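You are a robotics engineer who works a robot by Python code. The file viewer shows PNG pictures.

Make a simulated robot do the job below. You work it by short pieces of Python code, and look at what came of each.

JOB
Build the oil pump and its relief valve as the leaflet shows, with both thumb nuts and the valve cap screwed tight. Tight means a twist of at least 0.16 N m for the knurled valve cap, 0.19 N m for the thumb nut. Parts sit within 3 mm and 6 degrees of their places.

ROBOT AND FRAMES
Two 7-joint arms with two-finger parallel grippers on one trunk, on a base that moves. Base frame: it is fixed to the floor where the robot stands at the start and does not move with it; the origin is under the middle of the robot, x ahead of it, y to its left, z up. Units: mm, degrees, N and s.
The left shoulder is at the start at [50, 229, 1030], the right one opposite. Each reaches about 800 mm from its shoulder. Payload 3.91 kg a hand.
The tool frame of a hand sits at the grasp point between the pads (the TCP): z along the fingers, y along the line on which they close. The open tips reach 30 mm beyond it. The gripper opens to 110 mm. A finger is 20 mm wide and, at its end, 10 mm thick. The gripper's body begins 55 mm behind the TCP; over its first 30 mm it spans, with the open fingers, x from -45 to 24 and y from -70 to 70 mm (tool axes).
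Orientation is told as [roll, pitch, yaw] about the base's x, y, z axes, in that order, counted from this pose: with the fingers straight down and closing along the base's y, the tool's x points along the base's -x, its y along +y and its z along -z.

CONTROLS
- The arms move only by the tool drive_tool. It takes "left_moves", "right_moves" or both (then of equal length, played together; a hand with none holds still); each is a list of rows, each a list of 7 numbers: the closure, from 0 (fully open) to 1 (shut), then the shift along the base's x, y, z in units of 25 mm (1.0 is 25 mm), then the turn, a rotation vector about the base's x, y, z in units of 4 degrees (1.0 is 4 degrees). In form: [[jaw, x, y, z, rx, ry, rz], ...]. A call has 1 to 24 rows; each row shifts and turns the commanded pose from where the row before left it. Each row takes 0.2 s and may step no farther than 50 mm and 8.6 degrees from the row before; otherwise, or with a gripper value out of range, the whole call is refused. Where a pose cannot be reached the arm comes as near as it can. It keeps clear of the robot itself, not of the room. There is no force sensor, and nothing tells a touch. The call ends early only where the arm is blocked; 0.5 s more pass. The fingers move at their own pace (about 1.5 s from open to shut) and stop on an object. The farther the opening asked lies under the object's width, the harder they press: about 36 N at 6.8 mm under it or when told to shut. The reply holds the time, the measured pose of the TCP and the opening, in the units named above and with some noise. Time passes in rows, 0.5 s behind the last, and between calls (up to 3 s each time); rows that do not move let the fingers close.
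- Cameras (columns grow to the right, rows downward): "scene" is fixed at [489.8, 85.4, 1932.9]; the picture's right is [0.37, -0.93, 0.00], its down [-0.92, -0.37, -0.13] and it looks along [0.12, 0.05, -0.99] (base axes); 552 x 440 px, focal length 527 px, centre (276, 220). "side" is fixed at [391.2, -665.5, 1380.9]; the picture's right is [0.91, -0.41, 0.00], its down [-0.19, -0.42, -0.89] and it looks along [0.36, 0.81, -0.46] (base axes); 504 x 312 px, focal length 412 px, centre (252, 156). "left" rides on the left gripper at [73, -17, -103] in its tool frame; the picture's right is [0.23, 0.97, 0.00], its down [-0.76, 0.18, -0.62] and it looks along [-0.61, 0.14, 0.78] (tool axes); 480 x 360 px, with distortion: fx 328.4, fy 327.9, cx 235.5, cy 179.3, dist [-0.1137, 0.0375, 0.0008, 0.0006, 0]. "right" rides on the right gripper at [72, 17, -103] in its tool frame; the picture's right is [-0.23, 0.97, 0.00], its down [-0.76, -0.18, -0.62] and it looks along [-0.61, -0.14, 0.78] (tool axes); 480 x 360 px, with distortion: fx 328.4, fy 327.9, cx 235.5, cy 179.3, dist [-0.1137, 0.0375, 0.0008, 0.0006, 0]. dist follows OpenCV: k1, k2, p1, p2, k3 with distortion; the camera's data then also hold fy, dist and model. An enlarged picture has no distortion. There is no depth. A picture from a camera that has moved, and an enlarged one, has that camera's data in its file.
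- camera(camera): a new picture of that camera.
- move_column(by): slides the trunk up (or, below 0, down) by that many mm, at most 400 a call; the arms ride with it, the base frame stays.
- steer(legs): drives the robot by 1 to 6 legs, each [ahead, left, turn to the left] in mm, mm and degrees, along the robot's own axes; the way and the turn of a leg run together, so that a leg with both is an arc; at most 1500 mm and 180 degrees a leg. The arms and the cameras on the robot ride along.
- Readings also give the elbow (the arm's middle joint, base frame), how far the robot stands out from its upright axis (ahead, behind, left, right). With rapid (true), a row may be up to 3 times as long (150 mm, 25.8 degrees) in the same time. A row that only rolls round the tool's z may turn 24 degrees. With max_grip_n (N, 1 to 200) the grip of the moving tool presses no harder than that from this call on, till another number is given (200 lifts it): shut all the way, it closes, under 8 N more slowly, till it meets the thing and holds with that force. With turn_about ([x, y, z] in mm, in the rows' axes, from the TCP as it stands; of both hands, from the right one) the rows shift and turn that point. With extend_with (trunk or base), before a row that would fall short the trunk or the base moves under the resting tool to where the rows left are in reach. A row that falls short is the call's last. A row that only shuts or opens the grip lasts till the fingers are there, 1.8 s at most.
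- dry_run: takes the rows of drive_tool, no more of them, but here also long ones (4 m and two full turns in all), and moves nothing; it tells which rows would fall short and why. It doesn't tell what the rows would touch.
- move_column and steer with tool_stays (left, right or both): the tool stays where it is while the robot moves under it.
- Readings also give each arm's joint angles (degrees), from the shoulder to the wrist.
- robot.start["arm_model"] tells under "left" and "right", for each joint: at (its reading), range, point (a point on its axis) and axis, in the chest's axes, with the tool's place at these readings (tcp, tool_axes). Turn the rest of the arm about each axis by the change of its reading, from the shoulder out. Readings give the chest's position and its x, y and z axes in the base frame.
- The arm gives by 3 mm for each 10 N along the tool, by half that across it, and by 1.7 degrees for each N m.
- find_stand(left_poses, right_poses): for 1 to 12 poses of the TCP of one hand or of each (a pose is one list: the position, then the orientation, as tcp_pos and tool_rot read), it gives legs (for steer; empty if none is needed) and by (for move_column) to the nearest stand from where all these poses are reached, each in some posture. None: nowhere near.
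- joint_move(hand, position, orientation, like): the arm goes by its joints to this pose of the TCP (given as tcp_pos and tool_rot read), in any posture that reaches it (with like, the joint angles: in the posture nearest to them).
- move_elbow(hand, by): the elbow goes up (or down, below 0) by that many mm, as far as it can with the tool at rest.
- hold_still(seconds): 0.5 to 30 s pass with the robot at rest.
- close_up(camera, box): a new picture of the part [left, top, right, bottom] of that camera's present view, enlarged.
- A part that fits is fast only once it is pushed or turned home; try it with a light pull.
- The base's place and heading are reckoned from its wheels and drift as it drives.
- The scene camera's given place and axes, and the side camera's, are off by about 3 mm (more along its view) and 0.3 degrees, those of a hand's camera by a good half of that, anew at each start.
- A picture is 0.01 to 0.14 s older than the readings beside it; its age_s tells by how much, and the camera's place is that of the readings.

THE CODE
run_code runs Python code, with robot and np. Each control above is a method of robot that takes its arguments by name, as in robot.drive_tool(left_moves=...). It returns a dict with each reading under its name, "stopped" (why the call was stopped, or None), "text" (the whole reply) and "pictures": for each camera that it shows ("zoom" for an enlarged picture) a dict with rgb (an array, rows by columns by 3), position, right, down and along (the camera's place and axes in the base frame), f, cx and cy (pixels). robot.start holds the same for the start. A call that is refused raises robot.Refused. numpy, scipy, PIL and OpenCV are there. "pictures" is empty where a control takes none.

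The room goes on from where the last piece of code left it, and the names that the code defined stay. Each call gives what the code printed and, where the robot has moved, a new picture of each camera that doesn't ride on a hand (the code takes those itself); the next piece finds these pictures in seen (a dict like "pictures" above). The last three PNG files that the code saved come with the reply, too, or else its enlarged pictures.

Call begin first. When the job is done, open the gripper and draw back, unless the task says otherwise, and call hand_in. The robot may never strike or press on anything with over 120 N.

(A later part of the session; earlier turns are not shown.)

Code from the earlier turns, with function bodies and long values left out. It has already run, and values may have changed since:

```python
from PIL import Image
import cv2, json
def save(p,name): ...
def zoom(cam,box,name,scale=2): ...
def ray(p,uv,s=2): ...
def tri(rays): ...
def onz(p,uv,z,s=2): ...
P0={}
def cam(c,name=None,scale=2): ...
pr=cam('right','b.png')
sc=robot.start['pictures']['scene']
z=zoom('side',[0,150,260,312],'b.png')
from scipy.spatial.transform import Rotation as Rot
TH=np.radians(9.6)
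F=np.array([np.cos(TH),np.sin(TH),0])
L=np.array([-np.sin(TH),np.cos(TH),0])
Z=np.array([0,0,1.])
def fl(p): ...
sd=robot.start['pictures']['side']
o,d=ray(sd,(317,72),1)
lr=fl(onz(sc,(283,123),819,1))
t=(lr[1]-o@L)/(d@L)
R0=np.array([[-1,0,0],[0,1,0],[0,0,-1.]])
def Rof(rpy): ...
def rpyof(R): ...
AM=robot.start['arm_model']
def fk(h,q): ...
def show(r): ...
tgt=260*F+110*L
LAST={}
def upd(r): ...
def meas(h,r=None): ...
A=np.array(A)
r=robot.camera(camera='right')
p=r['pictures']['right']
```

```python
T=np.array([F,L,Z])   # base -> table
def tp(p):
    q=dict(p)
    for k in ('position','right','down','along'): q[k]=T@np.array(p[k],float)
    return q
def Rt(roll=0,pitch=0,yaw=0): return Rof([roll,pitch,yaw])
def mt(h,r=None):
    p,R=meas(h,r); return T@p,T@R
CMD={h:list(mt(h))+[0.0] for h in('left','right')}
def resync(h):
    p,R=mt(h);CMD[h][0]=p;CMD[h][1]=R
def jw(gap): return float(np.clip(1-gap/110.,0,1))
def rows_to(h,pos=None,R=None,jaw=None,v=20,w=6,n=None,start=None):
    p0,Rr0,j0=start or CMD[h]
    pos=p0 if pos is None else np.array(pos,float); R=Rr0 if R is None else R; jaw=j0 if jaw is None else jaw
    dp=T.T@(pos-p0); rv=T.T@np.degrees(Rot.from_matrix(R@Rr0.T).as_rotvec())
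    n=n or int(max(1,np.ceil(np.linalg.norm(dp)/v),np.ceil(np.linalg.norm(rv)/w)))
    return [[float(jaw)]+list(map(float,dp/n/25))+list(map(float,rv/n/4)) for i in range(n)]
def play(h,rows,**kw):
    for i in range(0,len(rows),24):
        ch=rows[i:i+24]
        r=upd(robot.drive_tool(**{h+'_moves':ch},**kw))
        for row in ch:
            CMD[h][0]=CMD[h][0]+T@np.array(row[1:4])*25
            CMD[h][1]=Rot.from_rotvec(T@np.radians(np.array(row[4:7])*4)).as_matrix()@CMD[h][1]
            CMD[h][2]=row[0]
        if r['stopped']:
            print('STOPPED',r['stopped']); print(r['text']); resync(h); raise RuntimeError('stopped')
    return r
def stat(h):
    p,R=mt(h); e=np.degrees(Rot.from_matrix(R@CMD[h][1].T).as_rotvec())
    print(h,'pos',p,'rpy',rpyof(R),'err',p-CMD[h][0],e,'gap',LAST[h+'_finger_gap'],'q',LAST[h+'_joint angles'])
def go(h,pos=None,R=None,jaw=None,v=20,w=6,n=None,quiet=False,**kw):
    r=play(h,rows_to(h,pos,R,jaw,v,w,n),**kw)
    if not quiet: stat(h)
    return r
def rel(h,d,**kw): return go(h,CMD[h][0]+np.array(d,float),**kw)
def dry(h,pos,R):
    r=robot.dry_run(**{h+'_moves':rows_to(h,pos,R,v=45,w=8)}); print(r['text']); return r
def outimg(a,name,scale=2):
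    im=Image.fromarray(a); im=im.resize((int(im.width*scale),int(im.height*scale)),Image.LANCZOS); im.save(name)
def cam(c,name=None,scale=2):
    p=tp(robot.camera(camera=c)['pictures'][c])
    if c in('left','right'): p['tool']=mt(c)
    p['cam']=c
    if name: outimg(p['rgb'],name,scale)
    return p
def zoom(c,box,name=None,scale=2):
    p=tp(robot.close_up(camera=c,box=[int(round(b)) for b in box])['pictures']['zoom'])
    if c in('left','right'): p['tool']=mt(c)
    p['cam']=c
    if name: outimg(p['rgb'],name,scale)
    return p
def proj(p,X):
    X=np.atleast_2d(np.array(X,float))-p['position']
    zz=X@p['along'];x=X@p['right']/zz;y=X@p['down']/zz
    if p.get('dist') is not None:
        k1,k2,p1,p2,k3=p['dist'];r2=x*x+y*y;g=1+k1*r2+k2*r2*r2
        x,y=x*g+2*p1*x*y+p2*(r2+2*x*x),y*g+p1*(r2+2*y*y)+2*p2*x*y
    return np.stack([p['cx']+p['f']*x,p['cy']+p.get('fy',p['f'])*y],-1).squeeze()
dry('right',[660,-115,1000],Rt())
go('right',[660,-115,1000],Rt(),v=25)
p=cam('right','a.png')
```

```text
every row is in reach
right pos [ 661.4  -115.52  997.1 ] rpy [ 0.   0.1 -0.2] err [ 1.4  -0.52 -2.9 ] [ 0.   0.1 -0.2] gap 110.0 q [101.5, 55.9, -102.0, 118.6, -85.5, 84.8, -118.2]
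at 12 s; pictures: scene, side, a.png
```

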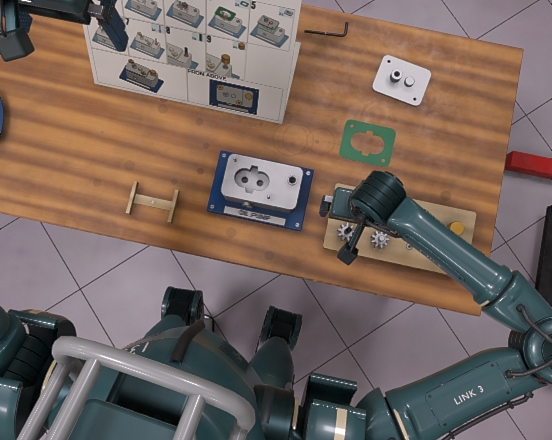

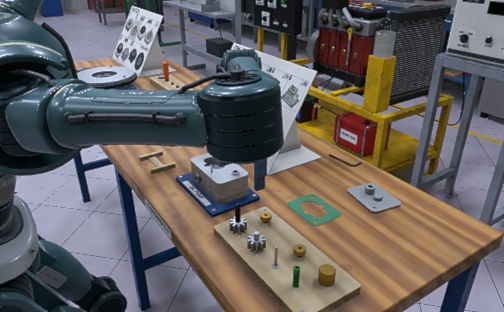

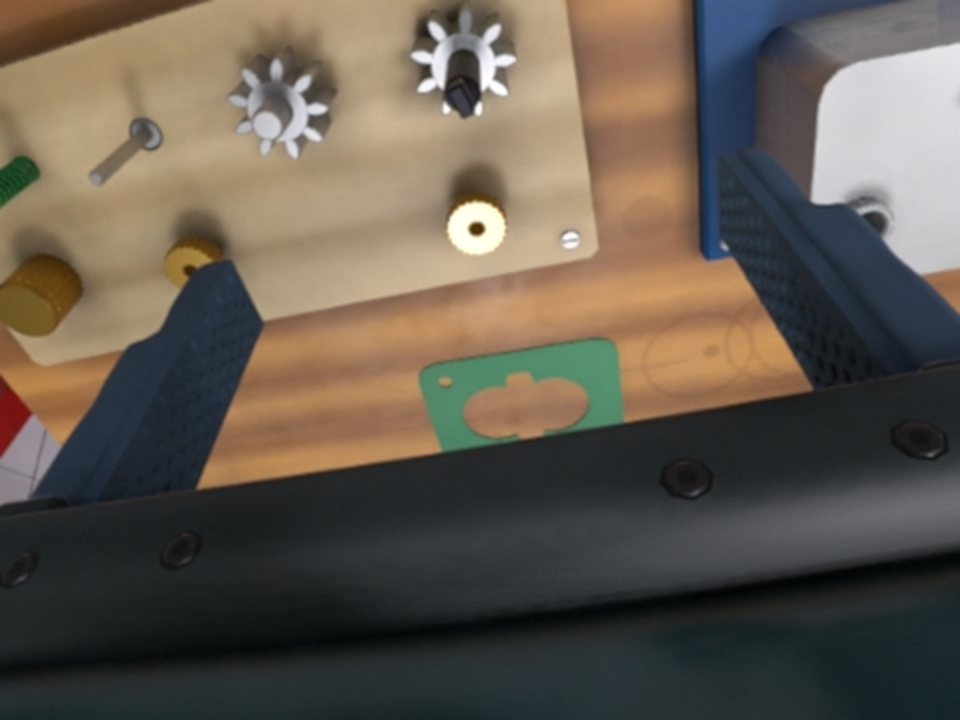

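```python
def wait(s=0.5): return upd(robot.hold_still(seconds=s))
wait();stat('right');print(LAST['chest position'])
rel('right',[0,0,0]);print(LAST['chest position'])
rel('right',[0,0,0])
rel('right',[0,0,10]);wait();stat('right')
rel('right',[0,0,-10]);wait();stat('right')
rel('right',[0.5,0,0]);rel('right',[0.5,0,0]);rel('right',[-1,0.5,0]);rel('right',[0,-0.5,0.5]);rel('right',[0,0,-0.5])
```

```text
right pos [ 661.2  -115.48  996.9 ] rpy [ 0.   0.  -0.2] err [ 1.2  -0.48 -3.1 ] [ 0.   0.  -0.2] gap 110.0 q [101.5, 55.9, -102.0, 118.7, -85.5, 84.8, -118.1]
[244.9, 148.5, 1178.5]
right pos [ 661.18 -115.58  996.9 ] rpy [ 0.   0.  -0.2] err [ 1.18 -0.58 -3.1 ] [ 0.   0.  -0.2] gap 110.0 q [101.5, 55.9, -102.0, 118.7, -85.5, 84.8, -118.1]
[245.0, 148.5, 1178.5]
right pos [ 661.18 -115.58  997.  ] rpy [ 0.   0.  -0.2] err [ 1.18 -0.58 -3.  ] [ 0.   0.  -0.2] gap 110.0 q [101.5, 55.9, -102.0, 118.7, -85.5, 84.8, -118.1]
right pos [ 659.56 -115.61 1007.8 ] rpy [ 0.  -0.1 -0.2] err [-0.44 -0.61 -2.2 ] [-0.  -0.1 -0.2] gap 110.0 q [102.5, 56.0, -101.1, 118.6, -84.3, 86.0, -118.3]
right pos [ 659.57 -115.51 1007.9 ] rpy [ 0.   0.  -0.2] err [-0.43 -0.51 -2.1 ] [ 0.   0.  -0.2] gap 110.0 q [102.5, 56.0, -101.1, 118.6, -84.2, 86.1, -118.3]
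right pos [ 660.56 -115.68  997.  ] rpy [ 0.   0.  -0.2] err [ 0.56 -0.68 -3.  ] [ 0.   0.  -0.2] gap 110.0 q [101.3, 55.9, -101.6, 118.9, -85.6, 85.0, -117.9]
right pos [ 660.9  -116.04  997.1 ] rpy [ 0.   0.  -0.2] err [ 0.9  -1.04 -2.9 ] [ 0.   0.  -0.2] gap 110.0 q [101.3, 56.0, -101.6, 118.8, -85.6, 85.0, -118.0]
right pos [ 660.94 -114.63  999.6 ] rpy [ 0.   0.  -0.2] err [ 0.44  0.37 -0.4 ] [ 0.   0.  -0.2] gap 110.0 q [101.4, 56.0, -101.5, 118.8, -85.4, 85.1, -118.0]
right pos [ 661.83 -114.17  999.8 ] rpy [ 0.   0.  -0.2] err [ 0.83  0.83 -0.2 ] [ 0.   0.  -0.2] gap 110.0 q [101.4, 55.9, -101.5, 118.6, -85.4, 85.2, -118.1]
right pos [ 661.61 -114.24  999.3 ] rpy [ 0.   0.  -0.2] err [ 1.61  0.26 -0.7 ] [ 0.   0.  -0.2] gap 110.0 q [101.3, 56.0, -101.5, 118.8, -85.4, 85.2, -118.0]
right pos [ 661.2  -116.09  999.3 ] rpy [ 0.   0.  -0.2] err [ 1.2  -1.09 -1.2 ] [ 0.   0.  -0.2] gap 110.0 q [101.4, 56.0, -101.4, 118.8, -85.3, 85.3, -118.0]
right pos [ 661.2  -116.09  999.4 ] rpy [ 0.   0.  -0.2] err [ 1.2  -1.09 -0.6 ] [ 0.   0.  -0.2] gap 110.0 q [101.4, 56.0, -101.4, 118.8, -85.3, 85.3, -118.0]
at 18 s; pictures: scene, side
```

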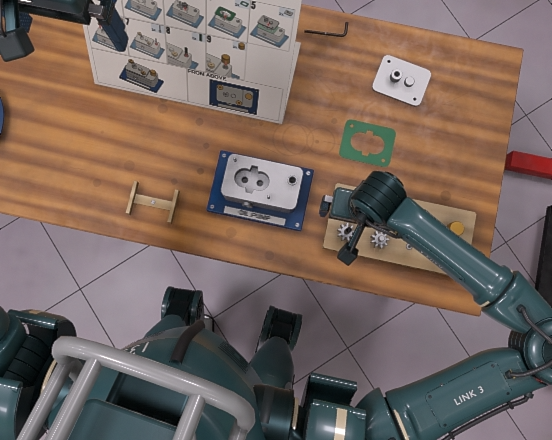

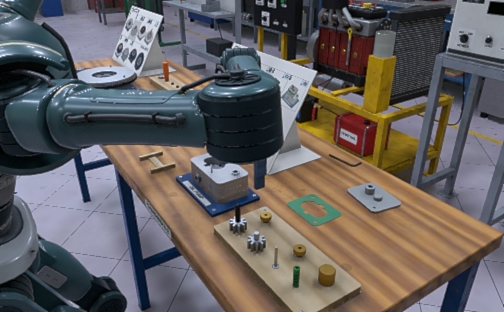

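```python
def e(h='right'):
    p,R=mt(h); return p-CMD[h][0]
for d in [[0,0,-1]]*6+[[0,0,1]]*6+[[0.3,0,0]]*5+[[-0.3,0,0]]*5+[[0,0.3,0]]*5+[[0,-0.3,0]]*5:
    rel('right',d,quiet=True); print(d,mt('right')[0],e(),LAST['right_joint angles'],LAST['chest position'])
```

```text
[0, 0, -1] [ 661.2  -116.09  999.3 ] [ 1.2  -1.09  0.3 ] [101.4, 56.0, -101.4, 118.8, -85.3, 85.3, -118.0] [245.0, 148.5, 1178.5]
[0, 0, -1] [ 660.12 -114.69  998.  ] [0.12 0.31 0.  ] [101.2, 56.0, -101.5, 118.8, -85.6, 85.1, -118.0] [245.0, 148.4, 1178.5]
[0, 0, -1] [ 660.46 -116.27  996.1 ] [ 0.46 -1.27 -0.9 ] [101.1, 56.0, -101.6, 118.8, -85.7, 85.0, -118.0] [245.0, 148.5, 1178.5]
[0, 0, -1] [ 660.71 -116.01  995.3 ] [ 0.71 -1.01 -0.7 ] [101.0, 56.1, -101.6, 118.8, -85.9, 84.9, -118.2] [245.0, 148.4, 1178.5]
[0, 0, -1] [ 660.71 -116.01  995.2 ] [ 0.71 -1.01  0.2 ] [101.0, 56.1, -101.6, 118.8, -85.9, 84.9, -118.2] [245.0, 148.5, 1178.5]
[0, 0, -1] [ 660.51 -115.98  995.6 ] [ 0.51 -0.98  1.6 ] [100.8, 56.0, -101.7, 118.8, -86.0, 84.7, -118.0] [245.0, 148.5, 1178.5]
[0, 0, 1] [ 660.41 -115.96  995.6 ] [ 0.41 -0.96  0.6 ] [100.8, 56.0, -101.7, 118.8, -86.0, 84.7, -118.0] [244.9, 148.4, 1178.5]
[0, 0, 1] [ 660.61 -114.78  997.8 ] [0.61 0.22 1.8 ] [101.0, 56.0, -101.5, 118.8, -85.7, 85.0, -118.0] [244.9, 148.5, 1178.5]
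[0, 0, 1] [ 659.39 -114.77  997.3 ] [-0.61  0.23  0.3 ] [101.1, 56.0, -101.4, 118.8, -85.6, 85.1, -118.0] [244.9, 148.5, 1178.5]
[0, 0, 1] [ 660.97 -115.04  998.6 ] [ 0.97 -0.04  0.6 ] [101.2, 56.0, -101.3, 118.8, -85.5, 85.3, -118.0] [244.9, 148.5, 1178.5]
[0, 0, 1] [ 660.3  -115.43 1000.2 ] [ 0.3  -0.43  1.2 ] [101.3, 56.0, -101.2, 118.8, -85.3, 85.4, -118.0] [244.9, 148.5, 1178.5]
[0, 0, 1] [ 659.61 -115.32 1000.9 ] [-0.39 -0.32  0.9 ] [101.3, 56.2, -101.2, 119.0, -85.4, 85.4, -118.0] [244.9, 148.5, 1178.5]
[0.3, 0, 0] [ 659.69 -115.43 1000.5 ] [-0.61 -0.43  0.5 ] [101.3, 56.0, -101.2, 118.8, -85.3, 85.4, -118.0] [245.0, 148.5, 1178.5]
[0.3, 0, 0] [ 661.75 -114.06 1000.1 ] [1.15 0.94 0.1 ] [101.3, 55.9, -101.2, 118.6, -85.3, 85.4, -118.1] [245.0, 148.5, 1178.5]
[0.3, 0, 0] [ 661.63 -114.14 1000.1 ] [0.73 0.86 0.1 ] [101.3, 55.9, -101.2, 118.6, -85.3, 85.4, -118.1] [244.9, 148.4, 1178.5]
[0.3, 0, 0] [ 661.65 -114.04 1000.  ] [0.45 0.96 0.  ] [101.3, 55.9, -101.2, 118.6, -85.3, 85.4, -118.1] [245.0, 148.5, 1178.5]
[0.3, 0, 0] [ 663.65 -114.18 1000.5 ] [2.15 0.82 0.5 ] [101.3, 55.8, -101.2, 118.4, -85.3, 85.4, -118.2] [245.0, 148.5, 1178.5]
[-0.3, 0, 0] [ 663.65 -114.18 1000.5 ] [2.45 0.82 0.5 ] [101.2, 55.8, -101.2, 118.3, -85.3, 85.4, -118.2] [244.9, 148.4, 1178.5]
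[-0.3, 0, 0] [ 661.15 -114.56 1001.2 ] [0.25 0.44 1.2 ] [101.2, 55.9, -101.1, 118.6, -85.3, 85.4, -118.1] [244.9, 148.4, 1178.5]
[-0.3, 0, 0] [ 661.15 -114.56 1001.2 ] [0.55 0.44 1.2 ] [101.2, 55.9, -101.1, 118.6, -85.3, 85.4, -118.1] [245.0, 148.5, 1178.5]
[-0.3, 0, 0] [ 660.36 -116.86 1000.6 ] [ 0.06 -1.86  0.6 ] [101.3, 56.0, -101.1, 118.8, -85.4, 85.4, -118.0] [244.9, 148.4, 1178.5]
[-0.3, 0, 0] [ 660.77 -116.83 1000.6 ] [ 0.77 -1.83  0.6 ] [101.2, 56.0, -101.1, 118.7, -85.4, 85.4, -118.1] [245.0, 148.5, 1178.5]
[0, 0.3, 0] [ 660.79 -116.73 1000.6 ] [ 0.79 -2.03  0.6 ] [101.2, 56.0, -101.1, 118.7, -85.4, 85.4, -118.1] [245.0, 148.5, 1178.5]
[0, 0.3, 0] [ 660.29 -113.1  1001.  ] [0.29 1.3  1.  ] [101.2, 55.8, -101.1, 118.7, -85.3, 85.4, -117.9] [245.0, 148.5, 1178.5]
[0, 0.3, 0] [ 660.19 -113.08 1001.  ] [0.19 1.02 1.  ] [101.2, 55.8, -101.1, 118.7, -85.3, 85.4, -117.9] [245.0, 148.4, 1178.5]
[0, 0.3, 0] [ 659.77 -113.72 1001.2 ] [-0.23  0.08  1.2 ] [101.2, 55.8, -101.1, 119.0, -85.4, 85.4, -117.6] [244.9, 148.5, 1178.5]
[0, 0.3, 0] [ 660.1  -113.58 1000.3 ] [ 0.1  -0.08  0.3 ] [101.2, 55.8, -101.1, 118.8, -85.3, 85.4, -117.8] [245.0, 148.5, 1178.5]
[0, -0.3, 0] [ 660.02 -113.46 1000.3 ] [0.02 0.34 0.3 ] [101.2, 55.8, -101.0, 118.8, -85.3, 85.5, -117.8] [245.0, 148.5, 1178.5]
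[0, -0.3, 0] [ 660.02 -113.46 1000.3 ] [0.02 0.64 0.3 ] [101.2, 55.8, -101.0, 118.8, -85.3, 85.4, -117.8] [245.0, 148.5, 1178.5]
[0, -0.3, 0] [ 659.25 -113.84 1000.8 ] [-0.75  0.56  0.8 ] [101.2, 56.0, -101.0, 118.8, -85.4, 85.5, -117.9] [245.0, 148.4, 1178.5]
[0, -0.3, 0] [ 659.35 -113.85 1000.8 ] [-0.65  0.85  0.8 ] [101.2, 56.0, -101.0, 118.8, -85.4, 85.5, -117.9] [245.0, 148.5, 1178.5]
[0, -0.3, 0] [ 659.35 -113.85 1000.8 ] [-0.65  1.15  0.8 ] [101.2, 56.0, -101.0, 118.8, -85.4, 85.5, -117.9] [245.0, 148.5, 1178.5]
at 31 s; pictures: scene, side
```

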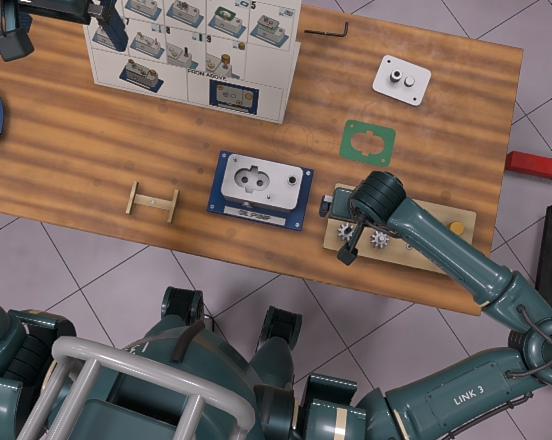

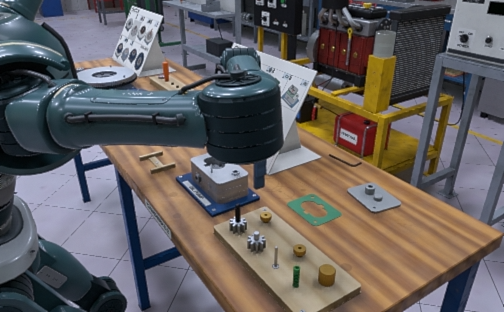

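```python
def zr(h,n): return [[CMD[h][2],0,0,0,0,0,0]]*n
t0=LAST['time']
for d in [[0,0,-1],[0.5,0,0],[0,0.5,0],[-0.5,0,0],[0,-0.5,0],[0,0,1]]:
    play('right',rows_to('right',CMD['right'][0]+d)+zr('right',8)); print('z8',d,e(),LAST['time'])
for k in range(2):
    rel('right',[0,0,20],v=5,quiet=True); print('up',e(),LAST['time'])
    for i in range(5):
        rel('right',[0,0,-4],v=1,quiet=True); print('down',e(),LAST['time'])
for by in (5,-2,-2,-1):
    r=upd(robot.move_column(by=by)); CMD['right'][0][2]+=by; CMD['left'][0][2]+=by; print(by,e(),LAST['chest position'],LAST['time'])
```

```text
z8 [0, 0, -1] [-0.85  0.57  0.5 ] 32.6
z8 [0.5, 0, 0] [ 0.65  0.44 -0.5 ] 34.5
z8 [0, 0.5, 0] [0.52 0.36 0.  ] 36.4
z8 [-0.5, 0, 0] [1.02 0.36 0.  ] 38.3
z8 [0, -0.5, 0] [ 1.02  0.86 -1.  ] 40.2
z8 [0, 0, 1] [ 0.17 -0.01 -0.2 ] 42.1
up [ 0.64 -0.8   0.  ] 43.4
down [ 0.64 -0.19  0.9 ] 44.2
down [ 0.05 -0.7   0.3 ] 45.4
down [ 0.07 -0.6   0.3 ] 46.4
down [-0.74 -0.56  0.8 ] 47.5
down [-0.85  0.57  0.4 ] 48.6
up [ 0.58  0.63 -0.1 ] 49.8
down [-1.18 -0.79  0.6 ] 50.8
down [-0.15 -1.88 -0.1 ] 52.0
down [-0.72  0.75 -1.4 ] 53.1
down [-1.04 -1.12 -0.7 ] 54.2
down [ 1.23 -0.29  2.3 ] 55.2
5 [ 0.87 -0.02  1.1 ] [245.9, 149.5, 1186.0] 56.0
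-2 [-0.52  0.72  2.2 ] [245.2, 149.7, 1181.9] 56.5
-2 [1.29 0.62 1.  ] [245.2, 149.8, 1182.3] 57.1
-1 [ 0.53 -0.88  2.5 ] [244.7, 149.5, 1180.6] 57.5
at 58 s; pictures: scene, side
```

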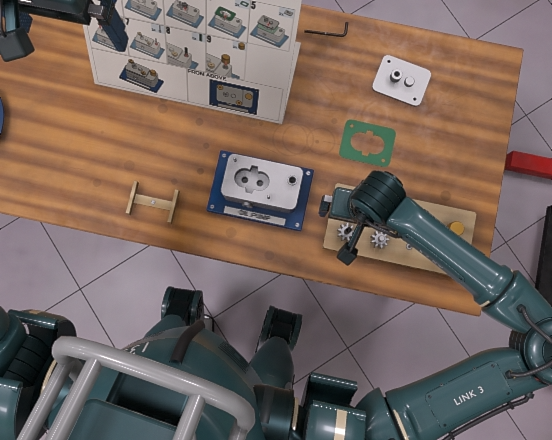

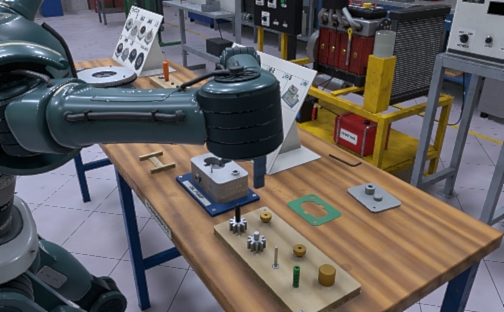

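```python
from scipy import ndimage as ndi
P={k:T@v for k,v in P0.items()}
def camnow(c):
    # nominal model of the full camera without a picture
    return cam(c)
def zat(c,X,w=80,name=None,scale=2,full=None):
    full=full or cam(c)
    u,v=proj(full,X); H,W=full['rgb'].shape[:2]; h=w*H/W
    l=np.clip(u-w/2,0,W-w);t=np.clip(v-h/2,0,H-h)
    return zoom(c,[l,t,l+w,t+h],name,scale)
def darkblob(p,X,rpx,thr=None):
    u,v=proj(p,X);g=p['rgb'].astype(float).mean(2);g=ndi.gaussian_filter(g,1)
    yy,xx=np.mgrid[:g.shape[0],:g.shape[1]];m=(xx-u)**2+(yy-v)**2<rpx**2
    thr=thr or (np.percentile(g[m],2)+np.percentile(g[m],70))/2
    lab,n=ndi.label((g<thr)&m);k=np.argmax(np.bincount(lab.ravel())[1:])+1
    cy,cx=ndi.center_of_mass(lab==k);return np.array([cx,cy])
p=zat('right',P['nut1'],80,'a.png');print({k:v for k,v in p.items() if k!='rgb'},proj(p,P['nut1'])*2)
```

```text
{'position': array([ 586.82,  -96.52, 1104.5 ]), 'right': array([ 0.23,  0.97, -0.  ]), 'down': array([ 0.76, -0.18,  0.62]), 'along': array([ 0.61, -0.14, -0.78]), 'f': 1924.7, 'cx': 225.1, 'cy': 572.0, 'age_s': 0.033, 'tool': (array([ 660.53, -115.88, 1002.5 ]), array([[-1.,  0.,  0.],
       [ 0.,  1.,  0.],
       [ 0.,  0., -1.]])), 'cam': 'right'} [479.65 357.69]
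at 58 s; pictures: a.png
```

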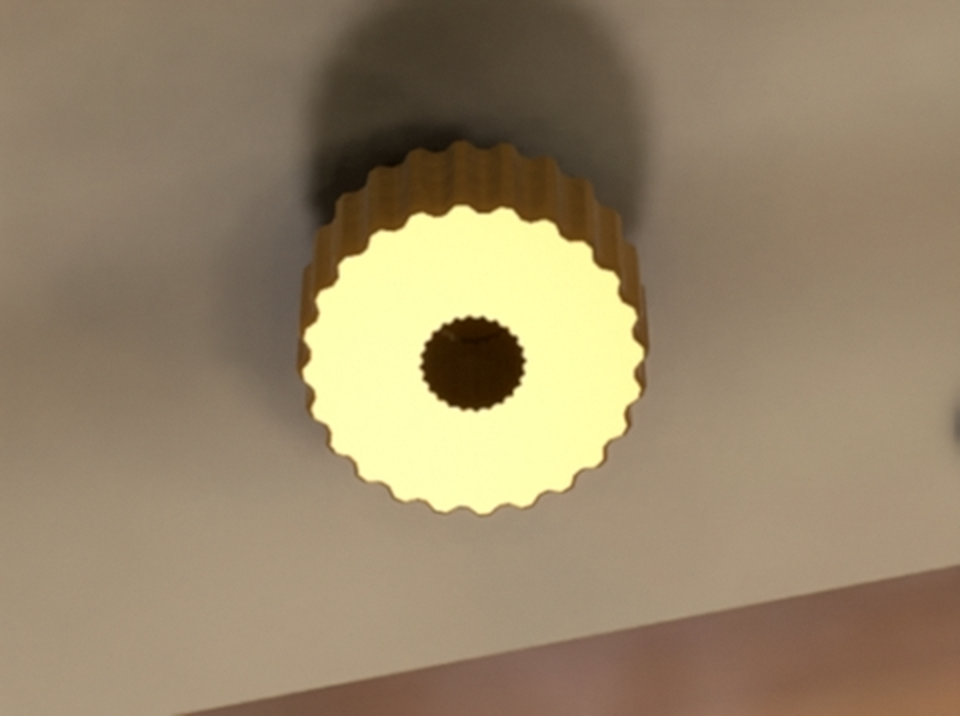

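```python
for d in [[0,0,0],[0,0,0],[0.5,0,0],[0.5,0,0],[0,0.5,0],[0,0.5,0],[-0.5,0,0],[-0.5,0,0],[0,-.5,0],[0,-.5,0],[0,0,-2],[0,0,-2],[0,0,2],[0,0,2]]:
    rel('right',d,quiet=True); m1=mt('right')[0]
    p=zat('right',P['nut1'],80); uv=darkblob(p,P['nut1'],45)
    wait(); m2=mt('right')[0]
    p2=zat('right',P['nut1'],80); uv2=darkblob(p2,P['nut1'],45)
    print(d,m1,m2,onz(p,uv,856.4,1),onz(p2,uv2,856.4,1),p2['position']-m2)
```

```text
[0, 0, 0] [ 660.46 -115.66 1002.6 ] [ 660.44 -115.76 1002.4 ] [ 710.19 -124.12  856.4 ] [ 710.2  -124.16  856.4 ] [-73.7   19.36 102.  ]
[0, 0, 0] [ 660.43 -115.86 1002.4 ] [ 660.44 -115.76 1002.4 ] [ 710.22 -124.12  856.4 ] [ 710.22 -124.14  856.4 ] [-73.7   19.36 102.1 ]
[0.5, 0, 0] [ 661.74 -115.88 1001.7 ] [ 661.74 -115.88 1001.6 ] [ 710.16 -124.44  856.4 ] [ 710.15 -124.49  856.4 ] [-74.   18.8 103.2]
[0.5, 0, 0] [ 661.74 -115.88 1001.6 ] [ 661.74 -115.88 1001.7 ] [ 710.15 -124.48  856.4 ] [ 710.17 -124.49  856.4 ] [-74.   18.8 103.2]
[0, 0.5, 0] [ 661.09 -113.74 1001.5 ] [ 660.99 -113.73 1001.5 ] [ 710.49 -123.7   856.4 ] [ 710.55 -123.7   856.4 ] [-72.51  18.04 101.9 ]
[0, 0.5, 0] [ 660.99 -113.73 1001.4 ] [ 660.99 -113.73 1001.5 ] [ 710.54 -123.77  856.4 ] [ 710.5  -123.76  856.4 ] [-72.52  17.95 101.9 ]
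[-0.5, 0, 0] [ 660.24 -113.39 1001.1 ] [ 660.15 -113.28 1001.  ] [ 711.4  -124.23  856.4 ] [ 711.42 -124.26  856.4 ] [-71.62  17.89 103.1 ]
[-0.5, 0, 0] [ 659.44 -113.87 1002.2 ] [ 659.44 -113.87 1002.3 ] [ 710.97 -125.23  856.4 ] [ 711.03 -125.23  856.4 ] [-72.18  17.58 103.5 ]
[0, -0.5, 0] [ 659.44 -113.87 1002.3 ] [ 659.46 -113.77 1002.2 ] [ 711.   -125.25  856.4 ] [ 710.98 -125.26  856.4 ] [-72.2   17.48 103.5 ]
[0, -0.5, 0] [ 661.02 -113.53 1002.4 ] [ 661.11 -113.64 1002.4 ] [ 712.52 -124.3   856.4 ] [ 712.53 -124.28  856.4 ] [-72.51  17.44 103.3 ]
[0, 0, -2] [ 660.09 -113.07  999.7 ] [ 660.09 -113.07  999.7 ] [ 710.16 -123.47  856.4 ] [ 710.19 -123.48  856.4 ] [-73.79  17.65 102.7 ]
[0, 0, -2] [ 660.33 -114.02  997.  ] [ 660.23 -114.    997.  ] [ 712.21 -125.17  856.4 ] [ 712.16 -125.18  856.4 ] [-72.49  16.93 103.7 ]
[0, 0, 2] [ 661.27 -114.48  998.3 ] [ 661.37 -114.5   998.3 ] [ 710.55 -123.08  856.4 ] [ 710.45 -123.12  856.4 ] [-74.26  19.05 104.1 ]
[0, 0, 2] [ 661.38 -115.01 1001.4 ] [ 661.4  -114.91 1001.4 ] [ 711.25 -125.74  856.4 ] [ 711.21 -125.69  856.4 ] [-72.65  17.77 103.5 ]
at 70 s; pictures: scene, side, 186_zoom.png, 189_zoom.png, 192_zoom.png
```

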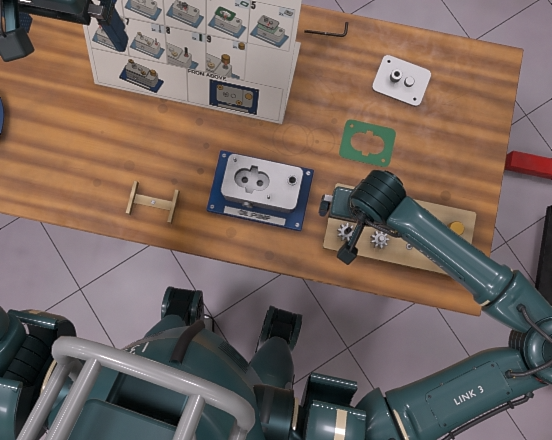

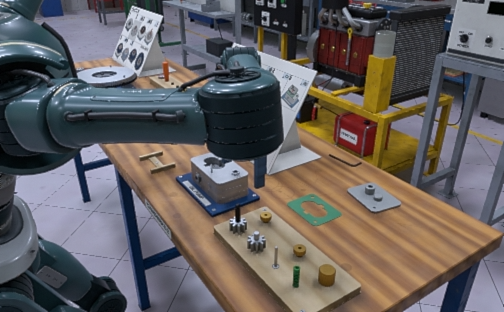

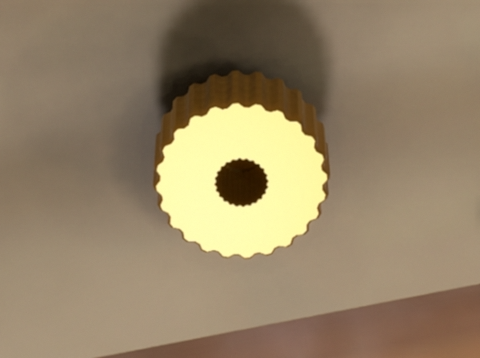

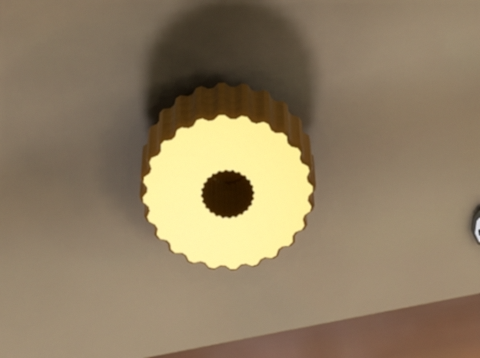

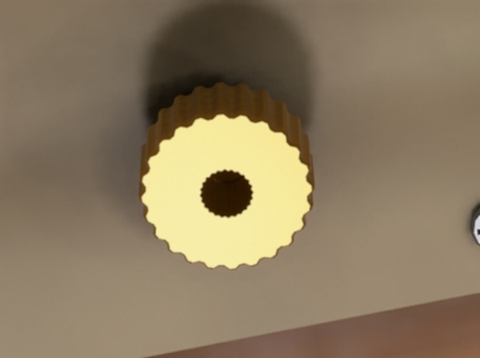

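```python
full=cam('right')
u,v=proj(full,P['nut1']);box=[u-40,v-30,u+40,v+30]
def nxy():
    p=zoom('right',box);uv=darkblob(p,P['nut1'],50)
    x=(uv[0]-p['cx'])/p['f'];y=(uv[1]-p['cy'])/p['f']
    Rc=np.array([[0.23,0.97,0],[0.76,-0.18,0.62],[0.61,-0.14,-0.78]])
    d=Rc[2]+x*Rc[0]+y*Rc[1]; return -(d*(-(247.+CMD['right'][0][2]-1000))/d[2])[:2],p
b0,p=nxy();c0=CMD['right'][0].copy()
for d in [[0.25,0,0]]*8+[[-0.25,0,0]]*8+[[0,0.25,0]]*8+[[0,-0.25,0]]*8+[[0,0,-2]]*5+[[0,0,2]]*5:
    play('right',rows_to('right',CMD['right'][0]+d)+zr('right',2)); b,p=nxy()
    print(CMD['right'][0]-c0,'true',b-b0,'read',mt('right')[0]-c0,np.round(p['along']*1000,1))
outimg(p['rgb'],'a.png',1)
```

```text
[0.25 0.   0.  ] true [-0.1   0.05] read [1.4  0.09 1.4 ] [ 605.1 -145.  -782.8]
[0.5 0.  0. ] true [-0.1   0.03] read [1.4  0.09 1.4 ] [ 605.1 -145.1 -782.8]
[0.75 0.   0.  ] true [-1.07 -0.23] read [0.13 0.41 1.3 ] [ 606.1 -144.3 -782.2]
[1. 0. 0.] true [-1.06 -0.24] read [0.12 0.31 1.3 ] [ 606.1 -144.3 -782.2]
[1.25 0.   0.  ] true [-0.29 -0.75] read [0.61 0.22 1.5 ] [ 605.5 -142.7 -782.9]
[1.5 0.  0. ] true [-0.27 -0.67] read [0.61 0.22 1.5 ] [ 605.6 -142.6 -782.9]
[1.75 0.   0.  ] true [-0.24 -0.68] read [0.61 0.22 1.5 ] [ 605.7 -142.6 -782.8]
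[2. 0. 0.] true [-0.25 -0.68] read [0.61 0.22 1.5 ] [ 605.6 -142.6 -782.8]
[1.75 0.   0.  ] true [-0.05 -1.69] read [ 1.41 -1.64  0.2 ] [ 606.7 -145.  -781.6]
[1.5 0.  0. ] true [-0.63 -1.58] read [ 1.38 -1.22  1.1 ] [ 605.3 -142.8 -783.1]
[1.25 0.   0.  ] true [-0.12 -1.73] read [ 0.97 -1.87  0.5 ] [ 607.8 -142.9 -781.1]
[1. 0. 0.] true [-0.25 -0.78] read [ 0.92 -0.34  1.6 ] [ 607.8 -143.6 -781.1]
[0.75 0.   0.  ] true [-0.37 -0.73] read [ 0.94 -0.24  1.6 ] [ 607.7 -143.6 -781.2]
[0.5 0.  0. ] true [-0.3  -0.74] read [ 0.94 -0.24  1.6 ] [ 607.7 -143.5 -781.1]
[0.25 0.   0.  ] true [-0.32 -0.77] read [ 0.92 -0.34  1.6 ] [ 607.7 -143.6 -781.1]
[0. 0. 0.] true [-0.31 -0.77] read [ 0.92 -0.34  1.6 ] [ 607.7 -143.6 -781.1]
[0.   0.25 0.  ] true [0.02 0.05] read [1.75 1.55 2.7 ] [ 605.8 -142.2 -782.8]
[0.  0.5 0. ] true [-0.02  0.11] read [1.76 1.65 2.7 ] [ 605.8 -142.2 -782.8]
[0.   0.75 0.  ] true [-1.01 -0.12] read [-0.82  1.38  3.1 ] [ 607.  -144.3 -781.5]
[0. 1. 0.] true [-0.97 -0.15] read [-0.82  1.38  3.1 ] [ 607.  -144.3 -781.5]
[0.   1.25 0.  ] true [-1.01 -0.1 ] read [-0.82  1.38  3.1 ] [ 606.9 -144.2 -781.5]
[0.  1.5 0. ] true [-1.   -0.09] read [-0.82  1.38  3.1 ] [ 607.  -144.3 -781.5]
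[0.   1.75 0.  ] true [-1.58  0.59] read [-0.44  1.21  0.8 ] [ 606.8 -145.1 -781.5]
[0. 2. 0.] true [-1.74  0.57] read [0.1  0.82 0.8 ] [ 605.5 -144.8 -782.6]
[0.   1.75 0.  ] true [-1.84  0.57] read [0.1  0.82 0.7 ] [ 605.4 -144.9 -782.6]
[0.  1.5 0. ] true [-0.8  0.6] read [0.68 1.23 1.8 ] [ 605.  -143.9 -783.1]
[0.   1.25 0.  ] true [-1.11  0.55] read [0.56 1.14 1.6 ] [ 604.6 -143.9 -783.4]
[0. 1. 0.] true [-1.68  0.66] read [0.74 1.62 0.8 ] [ 605.9 -143.9 -782.4]
[0.   0.75 0.  ] true [-1.15  0.49] read [0.15 1.72 1.6 ] [ 607.2 -142.2 -781.8]
[0.  0.5 0. ] true [-1.14  0.48] read [0.14 1.62 1.6 ] [ 607.2 -142.2 -781.8]
[0.   0.25 0.  ] true [-1.18  0.5 ] read [0.14 1.62 1.6 ] [ 607.1 -142.1 -781.8]
[0. 0. 0.] true [-0.98 -0.51] read [1.86 0.42 1.1 ] [ 605.5 -146.6 -782.1]
[ 0.  0. -2.] true [-0.72 -0.54] read [-0.16  0.46 -1.2 ] [ 606.3 -142.9 -782.3]
[ 0.  0. -4.] true [-2.28 -0.51] read [-1.09 -1.42 -4.  ] [ 607.4 -144.1 -781.2]
[ 0.  0. -6.] true [-2.01  0.28] read [-0.47  1.02 -4.4 ] [ 607.1 -144.7 -781.4]
[ 0.  0. -8.] true [-1.72 -0.61] read [-0.97 -0.12 -6.9 ] [ 607.  -143.3 -781.7]
[  0.   0. -10.] true [-1.79 -0.73] read [ 0.69 -0.5  -9.2 ] [ 605.8 -142.5 -782.8]
[ 0.  0. -8.] true [-0.85 -0.48] read [-0.08 -0.27 -5.9 ] [ 606.6 -143.9 -781.8]
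[ 0.  0. -6.] true [-1.28 -0.64] read [ 0.29 -1.65 -3.8 ] [ 607.  -143.6 -781.6]
[ 0.  0. -4.] true [-1.19 -0.65] read [-0.37  1.   -2.4 ] [ 606.6 -143.2 -782. ]
[ 0.  0. -2.] true [-0.72  0.51] read [ 0.71  0.82 -0.9 ] [ 607.4 -143.9 -781.2]
[0. 0. 0.] true [-0.28 -0.16] read [1.4  0.09 1.9 ] [ 605.8 -143.3 -782.6]
at 100 s; pictures: scene, side, a.png
```

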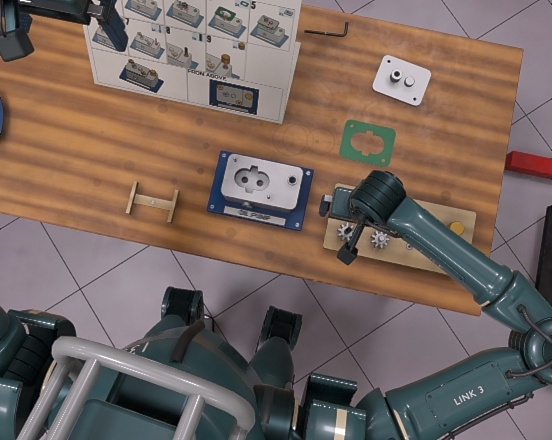

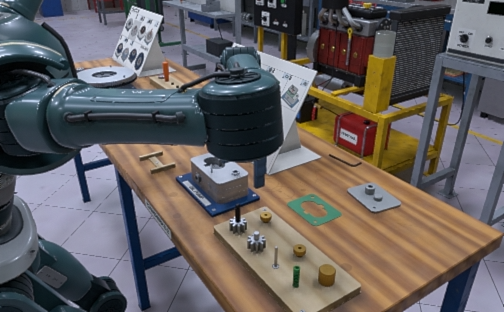

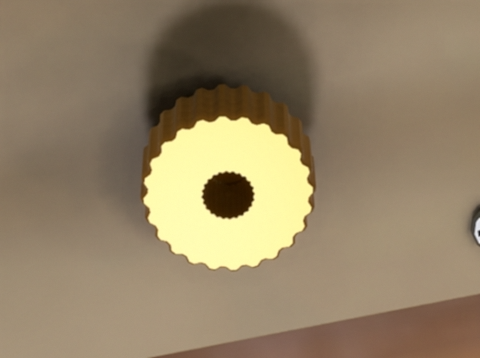

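```python
def shift(a,b,roi):
    l,t,r_,bt=roi
    A=cv2.GaussianBlur(a.astype(np.float32).mean(2),(0,0),1.2);B=cv2.GaussianBlur(b.astype(np.float32).mean(2),(0,0),1.2)
    m=20;tpl=A[t:bt,l:r_];res=cv2.matchTemplate(B[t-m:bt+m,l-m:r_+m],tpl,cv2.TM_CCOEFF_NORMED)
    y,x=np.unravel_index(res.argmax(),res.shape)
    def sub(a,b,c): return 0.5*(a-c)/(a-2*b+c)
    try: return np.array([x-m+sub(*res[y,x-1:x+2]),y-m+sub(*res[y-1:y+2,x])])
    except Exception: return np.array([x-m,y-m],float)
bs=[305,175,397,248];bd=[215,130,299,182];bf=[340,60,420,120]
a0=zoom('scene',bs,'a.png');b0_=zoom('side',[220,150,304,202],'b.png');f0=zoom('right',bf,'c.png')
```

```text
at 100 s; pictures: a.png, b.png, c.png
```

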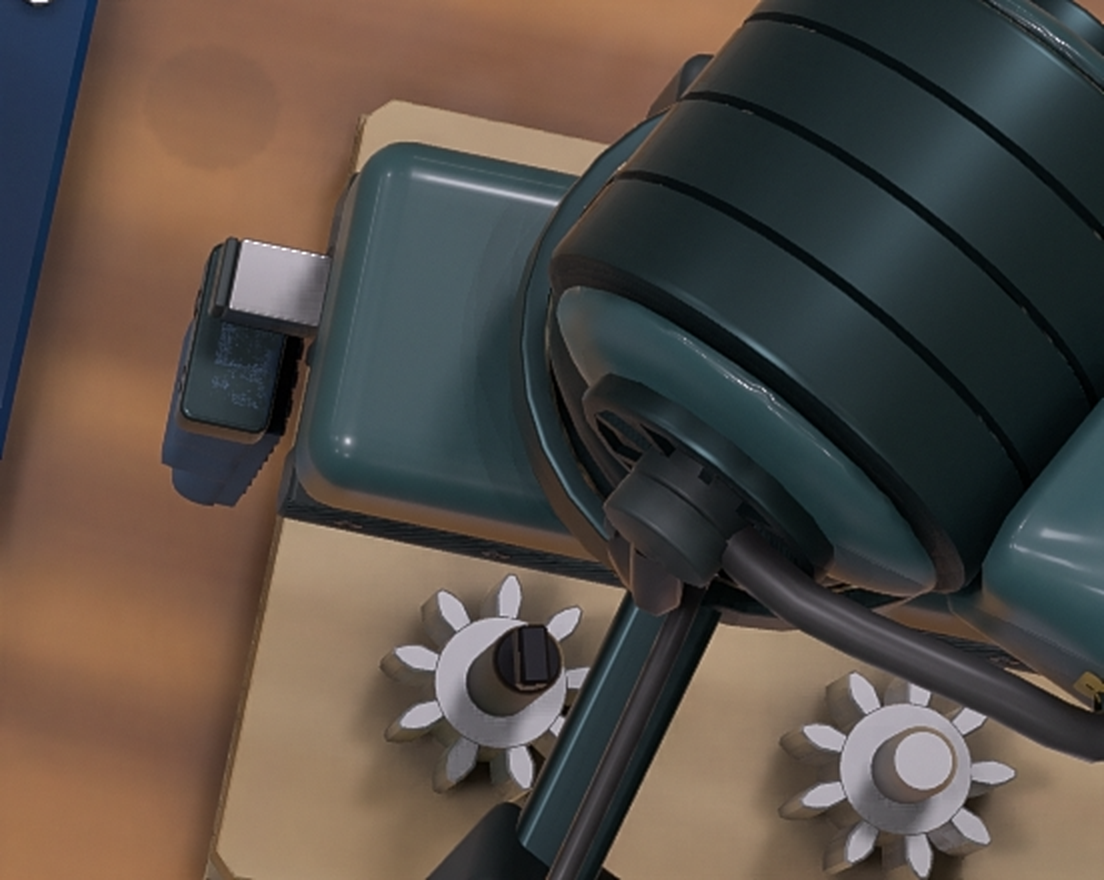

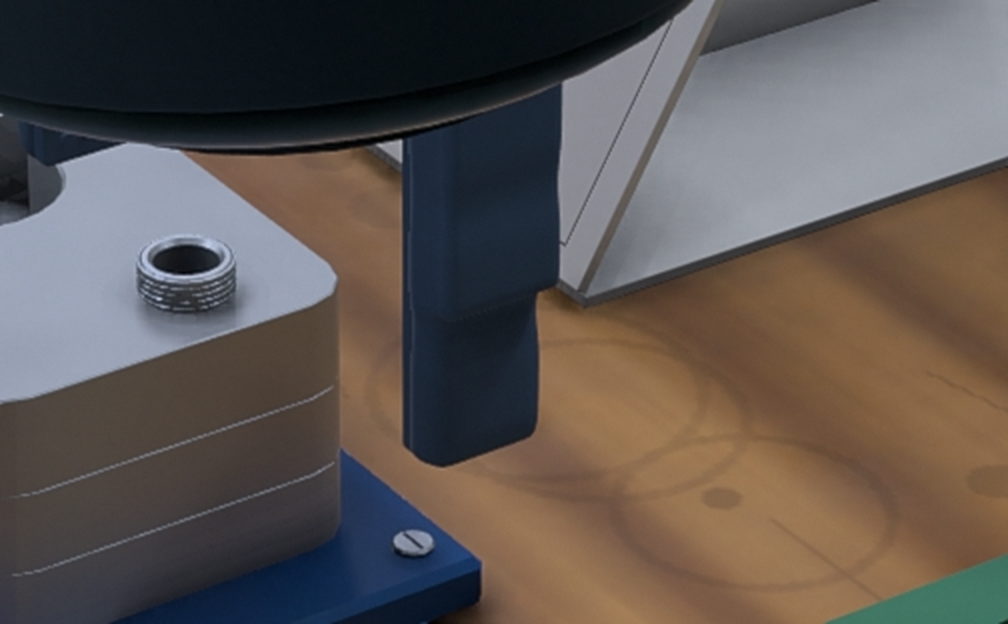

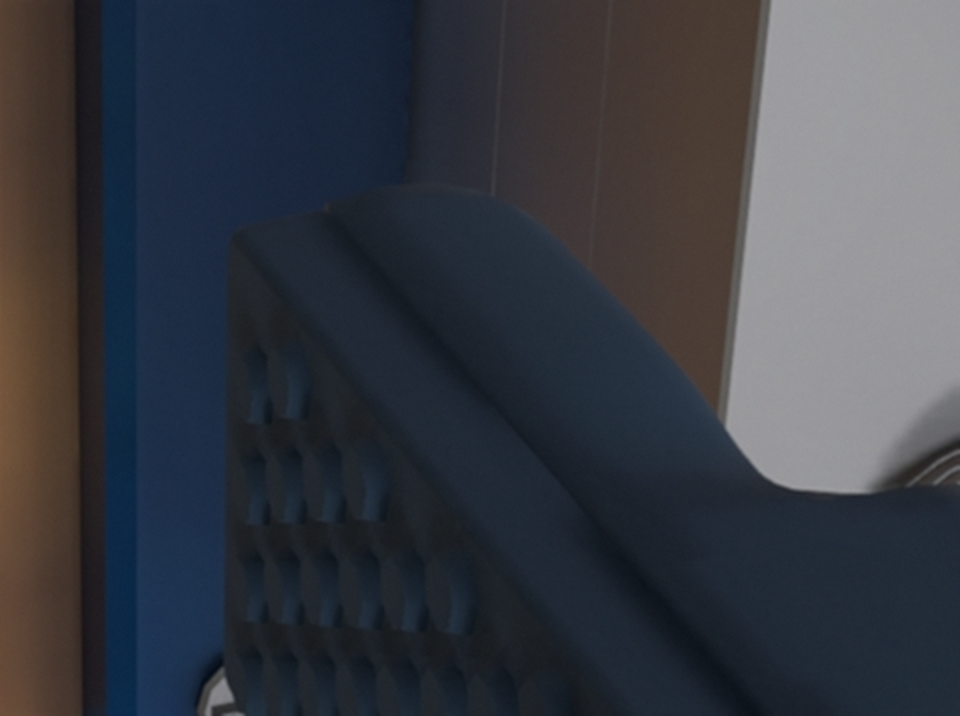

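```python
c0=CMD['right'][0].copy(); r0=mt('right')[0]
def truemove():
    a=zoom('scene',bs);b=zoom('side',[220,150,304,202]);f=zoom('right',bf)
    sa=shift(a0['rgb'],a['rgb'],(100,115,160,175))*(1932.9-1055)/a['f']
    sb=shift(b0_['rgb'],b['rgb'],(215,190,285,245))*700/b['f']
    sf=shift(f0['rgb'],f['rgb'],(125,170,230,300))
    A=np.array([a['right'],a['down'],b['right'],b['down']]);x=np.linalg.lstsq(A,np.r_[sa,sb],rcond=None)[0]
    return x,sf
for d in [[0.5,0,0]]*6+[[-0.5,0,0]]*6+[[0,0.5,0]]*5+[[0,-0.5,0]]*5+[[0,0,-0.5]]*6+[[0,0,0.5]]*6:
    play('right',rows_to('right',CMD['right'][0]+d)+zr('right',2)); x,sf=truemove()
    print(CMD['right'][0]-c0,'true',x,'read',mt('right')[0]-r0,sf)
outimg(a0['rgb'][:8,:8],'a.png',1)
```

```text
[0.5 0.  0. ] true [-0.07  0.12 -0.02] read [-0.1   0.02  0.  ] [-0.01  0.01]
[1. 0. 0.] true [-0.08  0.12 -0.05] read [-0.1   0.02 -0.1 ] [-0.01  0.05]
[1.5 0.  0. ] true [ 0.83  0.36 -0.06] read [0.87 0.97 1.4 ] [-0.  0.]
[2. 0. 0.] true [ 0.78  0.46 -1.05] read [ 0.28  1.07 -0.3 ] [-0.01 -0.02]
[2.5 0.  0. ] true [ 1.67  0.71 -1.06] read [ 0.91  1.17 -1.  ] [-0.03  0.  ]
[3. 0. 0.] true [ 2.81  0.04 -1.05] read [2.39 0.91 0.5 ] [-0.02 -0.01]
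[2.5 0.  0. ] true [ 2.76  0.02 -1.08] read [2.37 0.82 0.5 ] [-0.03 -0.02]
[2. 0. 0.] true [ 1.81 -0.26 -1.05] read [ 0.95  0.24 -1.5 ] [-0.01  0.02]
[1.5 0.  0. ] true [ 0.86 -0.59 -1.02] read [ 0.08 -0.12 -1.6 ] [-0.02  0.02]
[1. 0. 0.] true [ 0.89 -0.6  -1.03] read [ 0.08 -0.12 -1.6 ] [-0.03  0.02]
[0.5 0.  0. ] true [ 0.89 -0.56 -1.03] read [ 0.08 -0.12 -1.6 ] [-0.03  0.03]
[0. 0. 0.] true [-0.02 -0.81 -1.03] read [-1.04 -0.13 -0.4 ] [-0.01  0.04]
[0.  0.5 0. ] true [-0.03 -0.86 -1.04] read [-1.05 -0.23 -0.4 ] [0.   0.03]
[0. 1. 0.] true [-0.23  0.04 -0.2 ] read [-1.3   0.73 -0.6 ] [-0.   -0.01]
[0.  1.5 0. ] true [-0.46  1.1  -1.02] read [-2.05  2.88 -0.6 ] [0.01 0.01]
[0. 2. 0.] true [-0.61  2.09 -0.94] read [-1.51  1.88 -1.  ] [-0.02  0.02]
[0.  2.5 0. ] true [-0.63  2.09 -1.01] read [-1.51  1.88 -1.1 ] [-0.    0.04]
[0. 2. 0.] true [-0.62  2.06 -1.  ] read [-1.52  1.78 -1.1 ] [-0.01  0.02]
[0.  1.5 0. ] true [-0.47  1.18 -0.34] read [-1.67  2.72 -0.2 ] [ 0.01 -0.02]
[0. 1. 0.] true [-1.41  0.17 -0.65] read [-2.48  0.32 -0.4 ] [ 0.   -0.02]
[0.  0.5 0. ] true [-1.34  0.17 -0.61] read [-2.38  0.3  -0.3 ] [-0.02  0.  ]
[0. 0. 0.] true [-0.4   0.42 -0.62] read [-1.2   0.71 -0.2 ] [-0.01 -0.01]
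[ 0.   0.  -0.5] true [-0.25 -0.42 -1.58] read [-1.25 -0.8  -1.  ] [-0.02  0.01]
[ 0.  0. -1.] true [-0.26 -0.47 -1.56] read [-1.27 -0.9  -0.9 ] [-0.02  0.01]
[ 0.   0.  -1.5] true [-0.26 -0.46 -2.35] read [-1.43 -0.06 -2.1 ] [-0.01  0.  ]
[ 0.  0. -2.] true [ 0.49  0.82 -2.37] read [-0.05  1.53 -1.9 ] [-0.03  0.01]
[ 0.   0.  -2.5] true [ 0.45  0.76 -2.4 ] read [-0.05  1.53 -2.  ] [-0.01 -0.01]
[ 0.  0. -3.] true [ 0.62 -0.15 -3.26] read [-0.22 -0.67 -3.5 ] [-0.  0.]
[ 0.   0.  -2.5] true [ 0.42  0.67 -2.41] read [ 0.42  2.46 -2.5 ] [-0.02  0.01]
[ 0.  0. -2.] true [ 0.43  0.72 -2.42] read [ 0.43  2.56 -2.5 ] [-0.02  0.02]
[ 0.   0.  -1.5] true [ 0.55 -0.29 -1.61] read [ 0.08  0.49 -1.6 ] [-0.01 -0.01]
[ 0.  0. -1.] true [ 0.4   0.15 -2.07] read [-0.06  0.82 -2.1 ] [-0.02  0.03]
[ 0.   0.  -0.5] true [ 0.4   0.17 -2.05] read [-0.06  0.82 -2.  ] [-0.02 -0.01]
[0. 0. 0.] true [ 0.44  0.12 -1.15] read [ 0.76  0.28 -1.3 ] [-0.01  0.04]
at 124 s; pictures: scene, side, a.png
```

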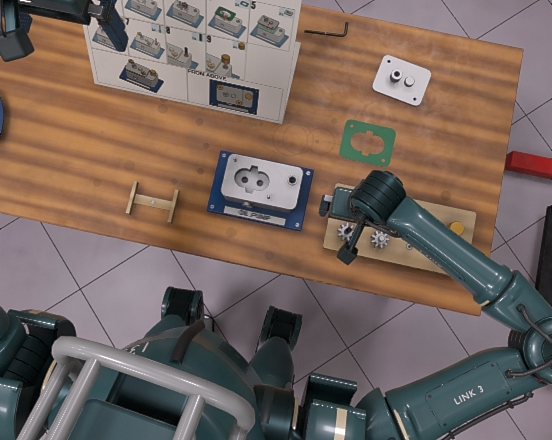

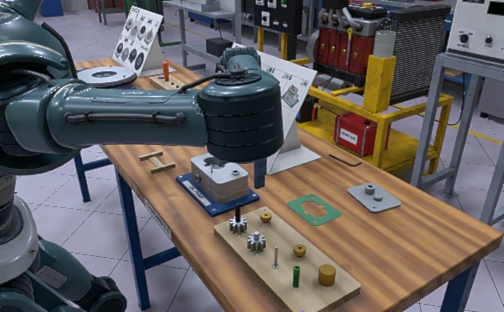

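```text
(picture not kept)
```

```python
go('right',[690,97,1000],Rt(),v=30)
go('right',[700,97,965],Rt(),v=15)
V1=cam('right','a.png')
V1a=zat('right',[706,97,885],170,'b.png',full=V1)
V1b=zat('right',P['valve_top'],80,'c.png',full=V1)
```

```text
right pos [ 687.95   96.62 1002.3 ] rpy [-0.1  0.  -0.2] err [-2.05 -0.38  2.3 ] [-0.1  0.  -0.2] gap 110.0 q [99.5, 16.6, -98.7, 97.4, -81.6, 83.1, -100.4]
right pos [701.4  97.6 967.8] rpy [ 0.   0.  -0.2] err [1.4 0.6 2.8] [ 0.   0.  -0.2] gap 110.0 q [95.8, 15.4, -101.0, 94.1, -85.0, 80.3, -102.3]
at 127 s; pictures: scene, side, a.png, b.png, c.png
```

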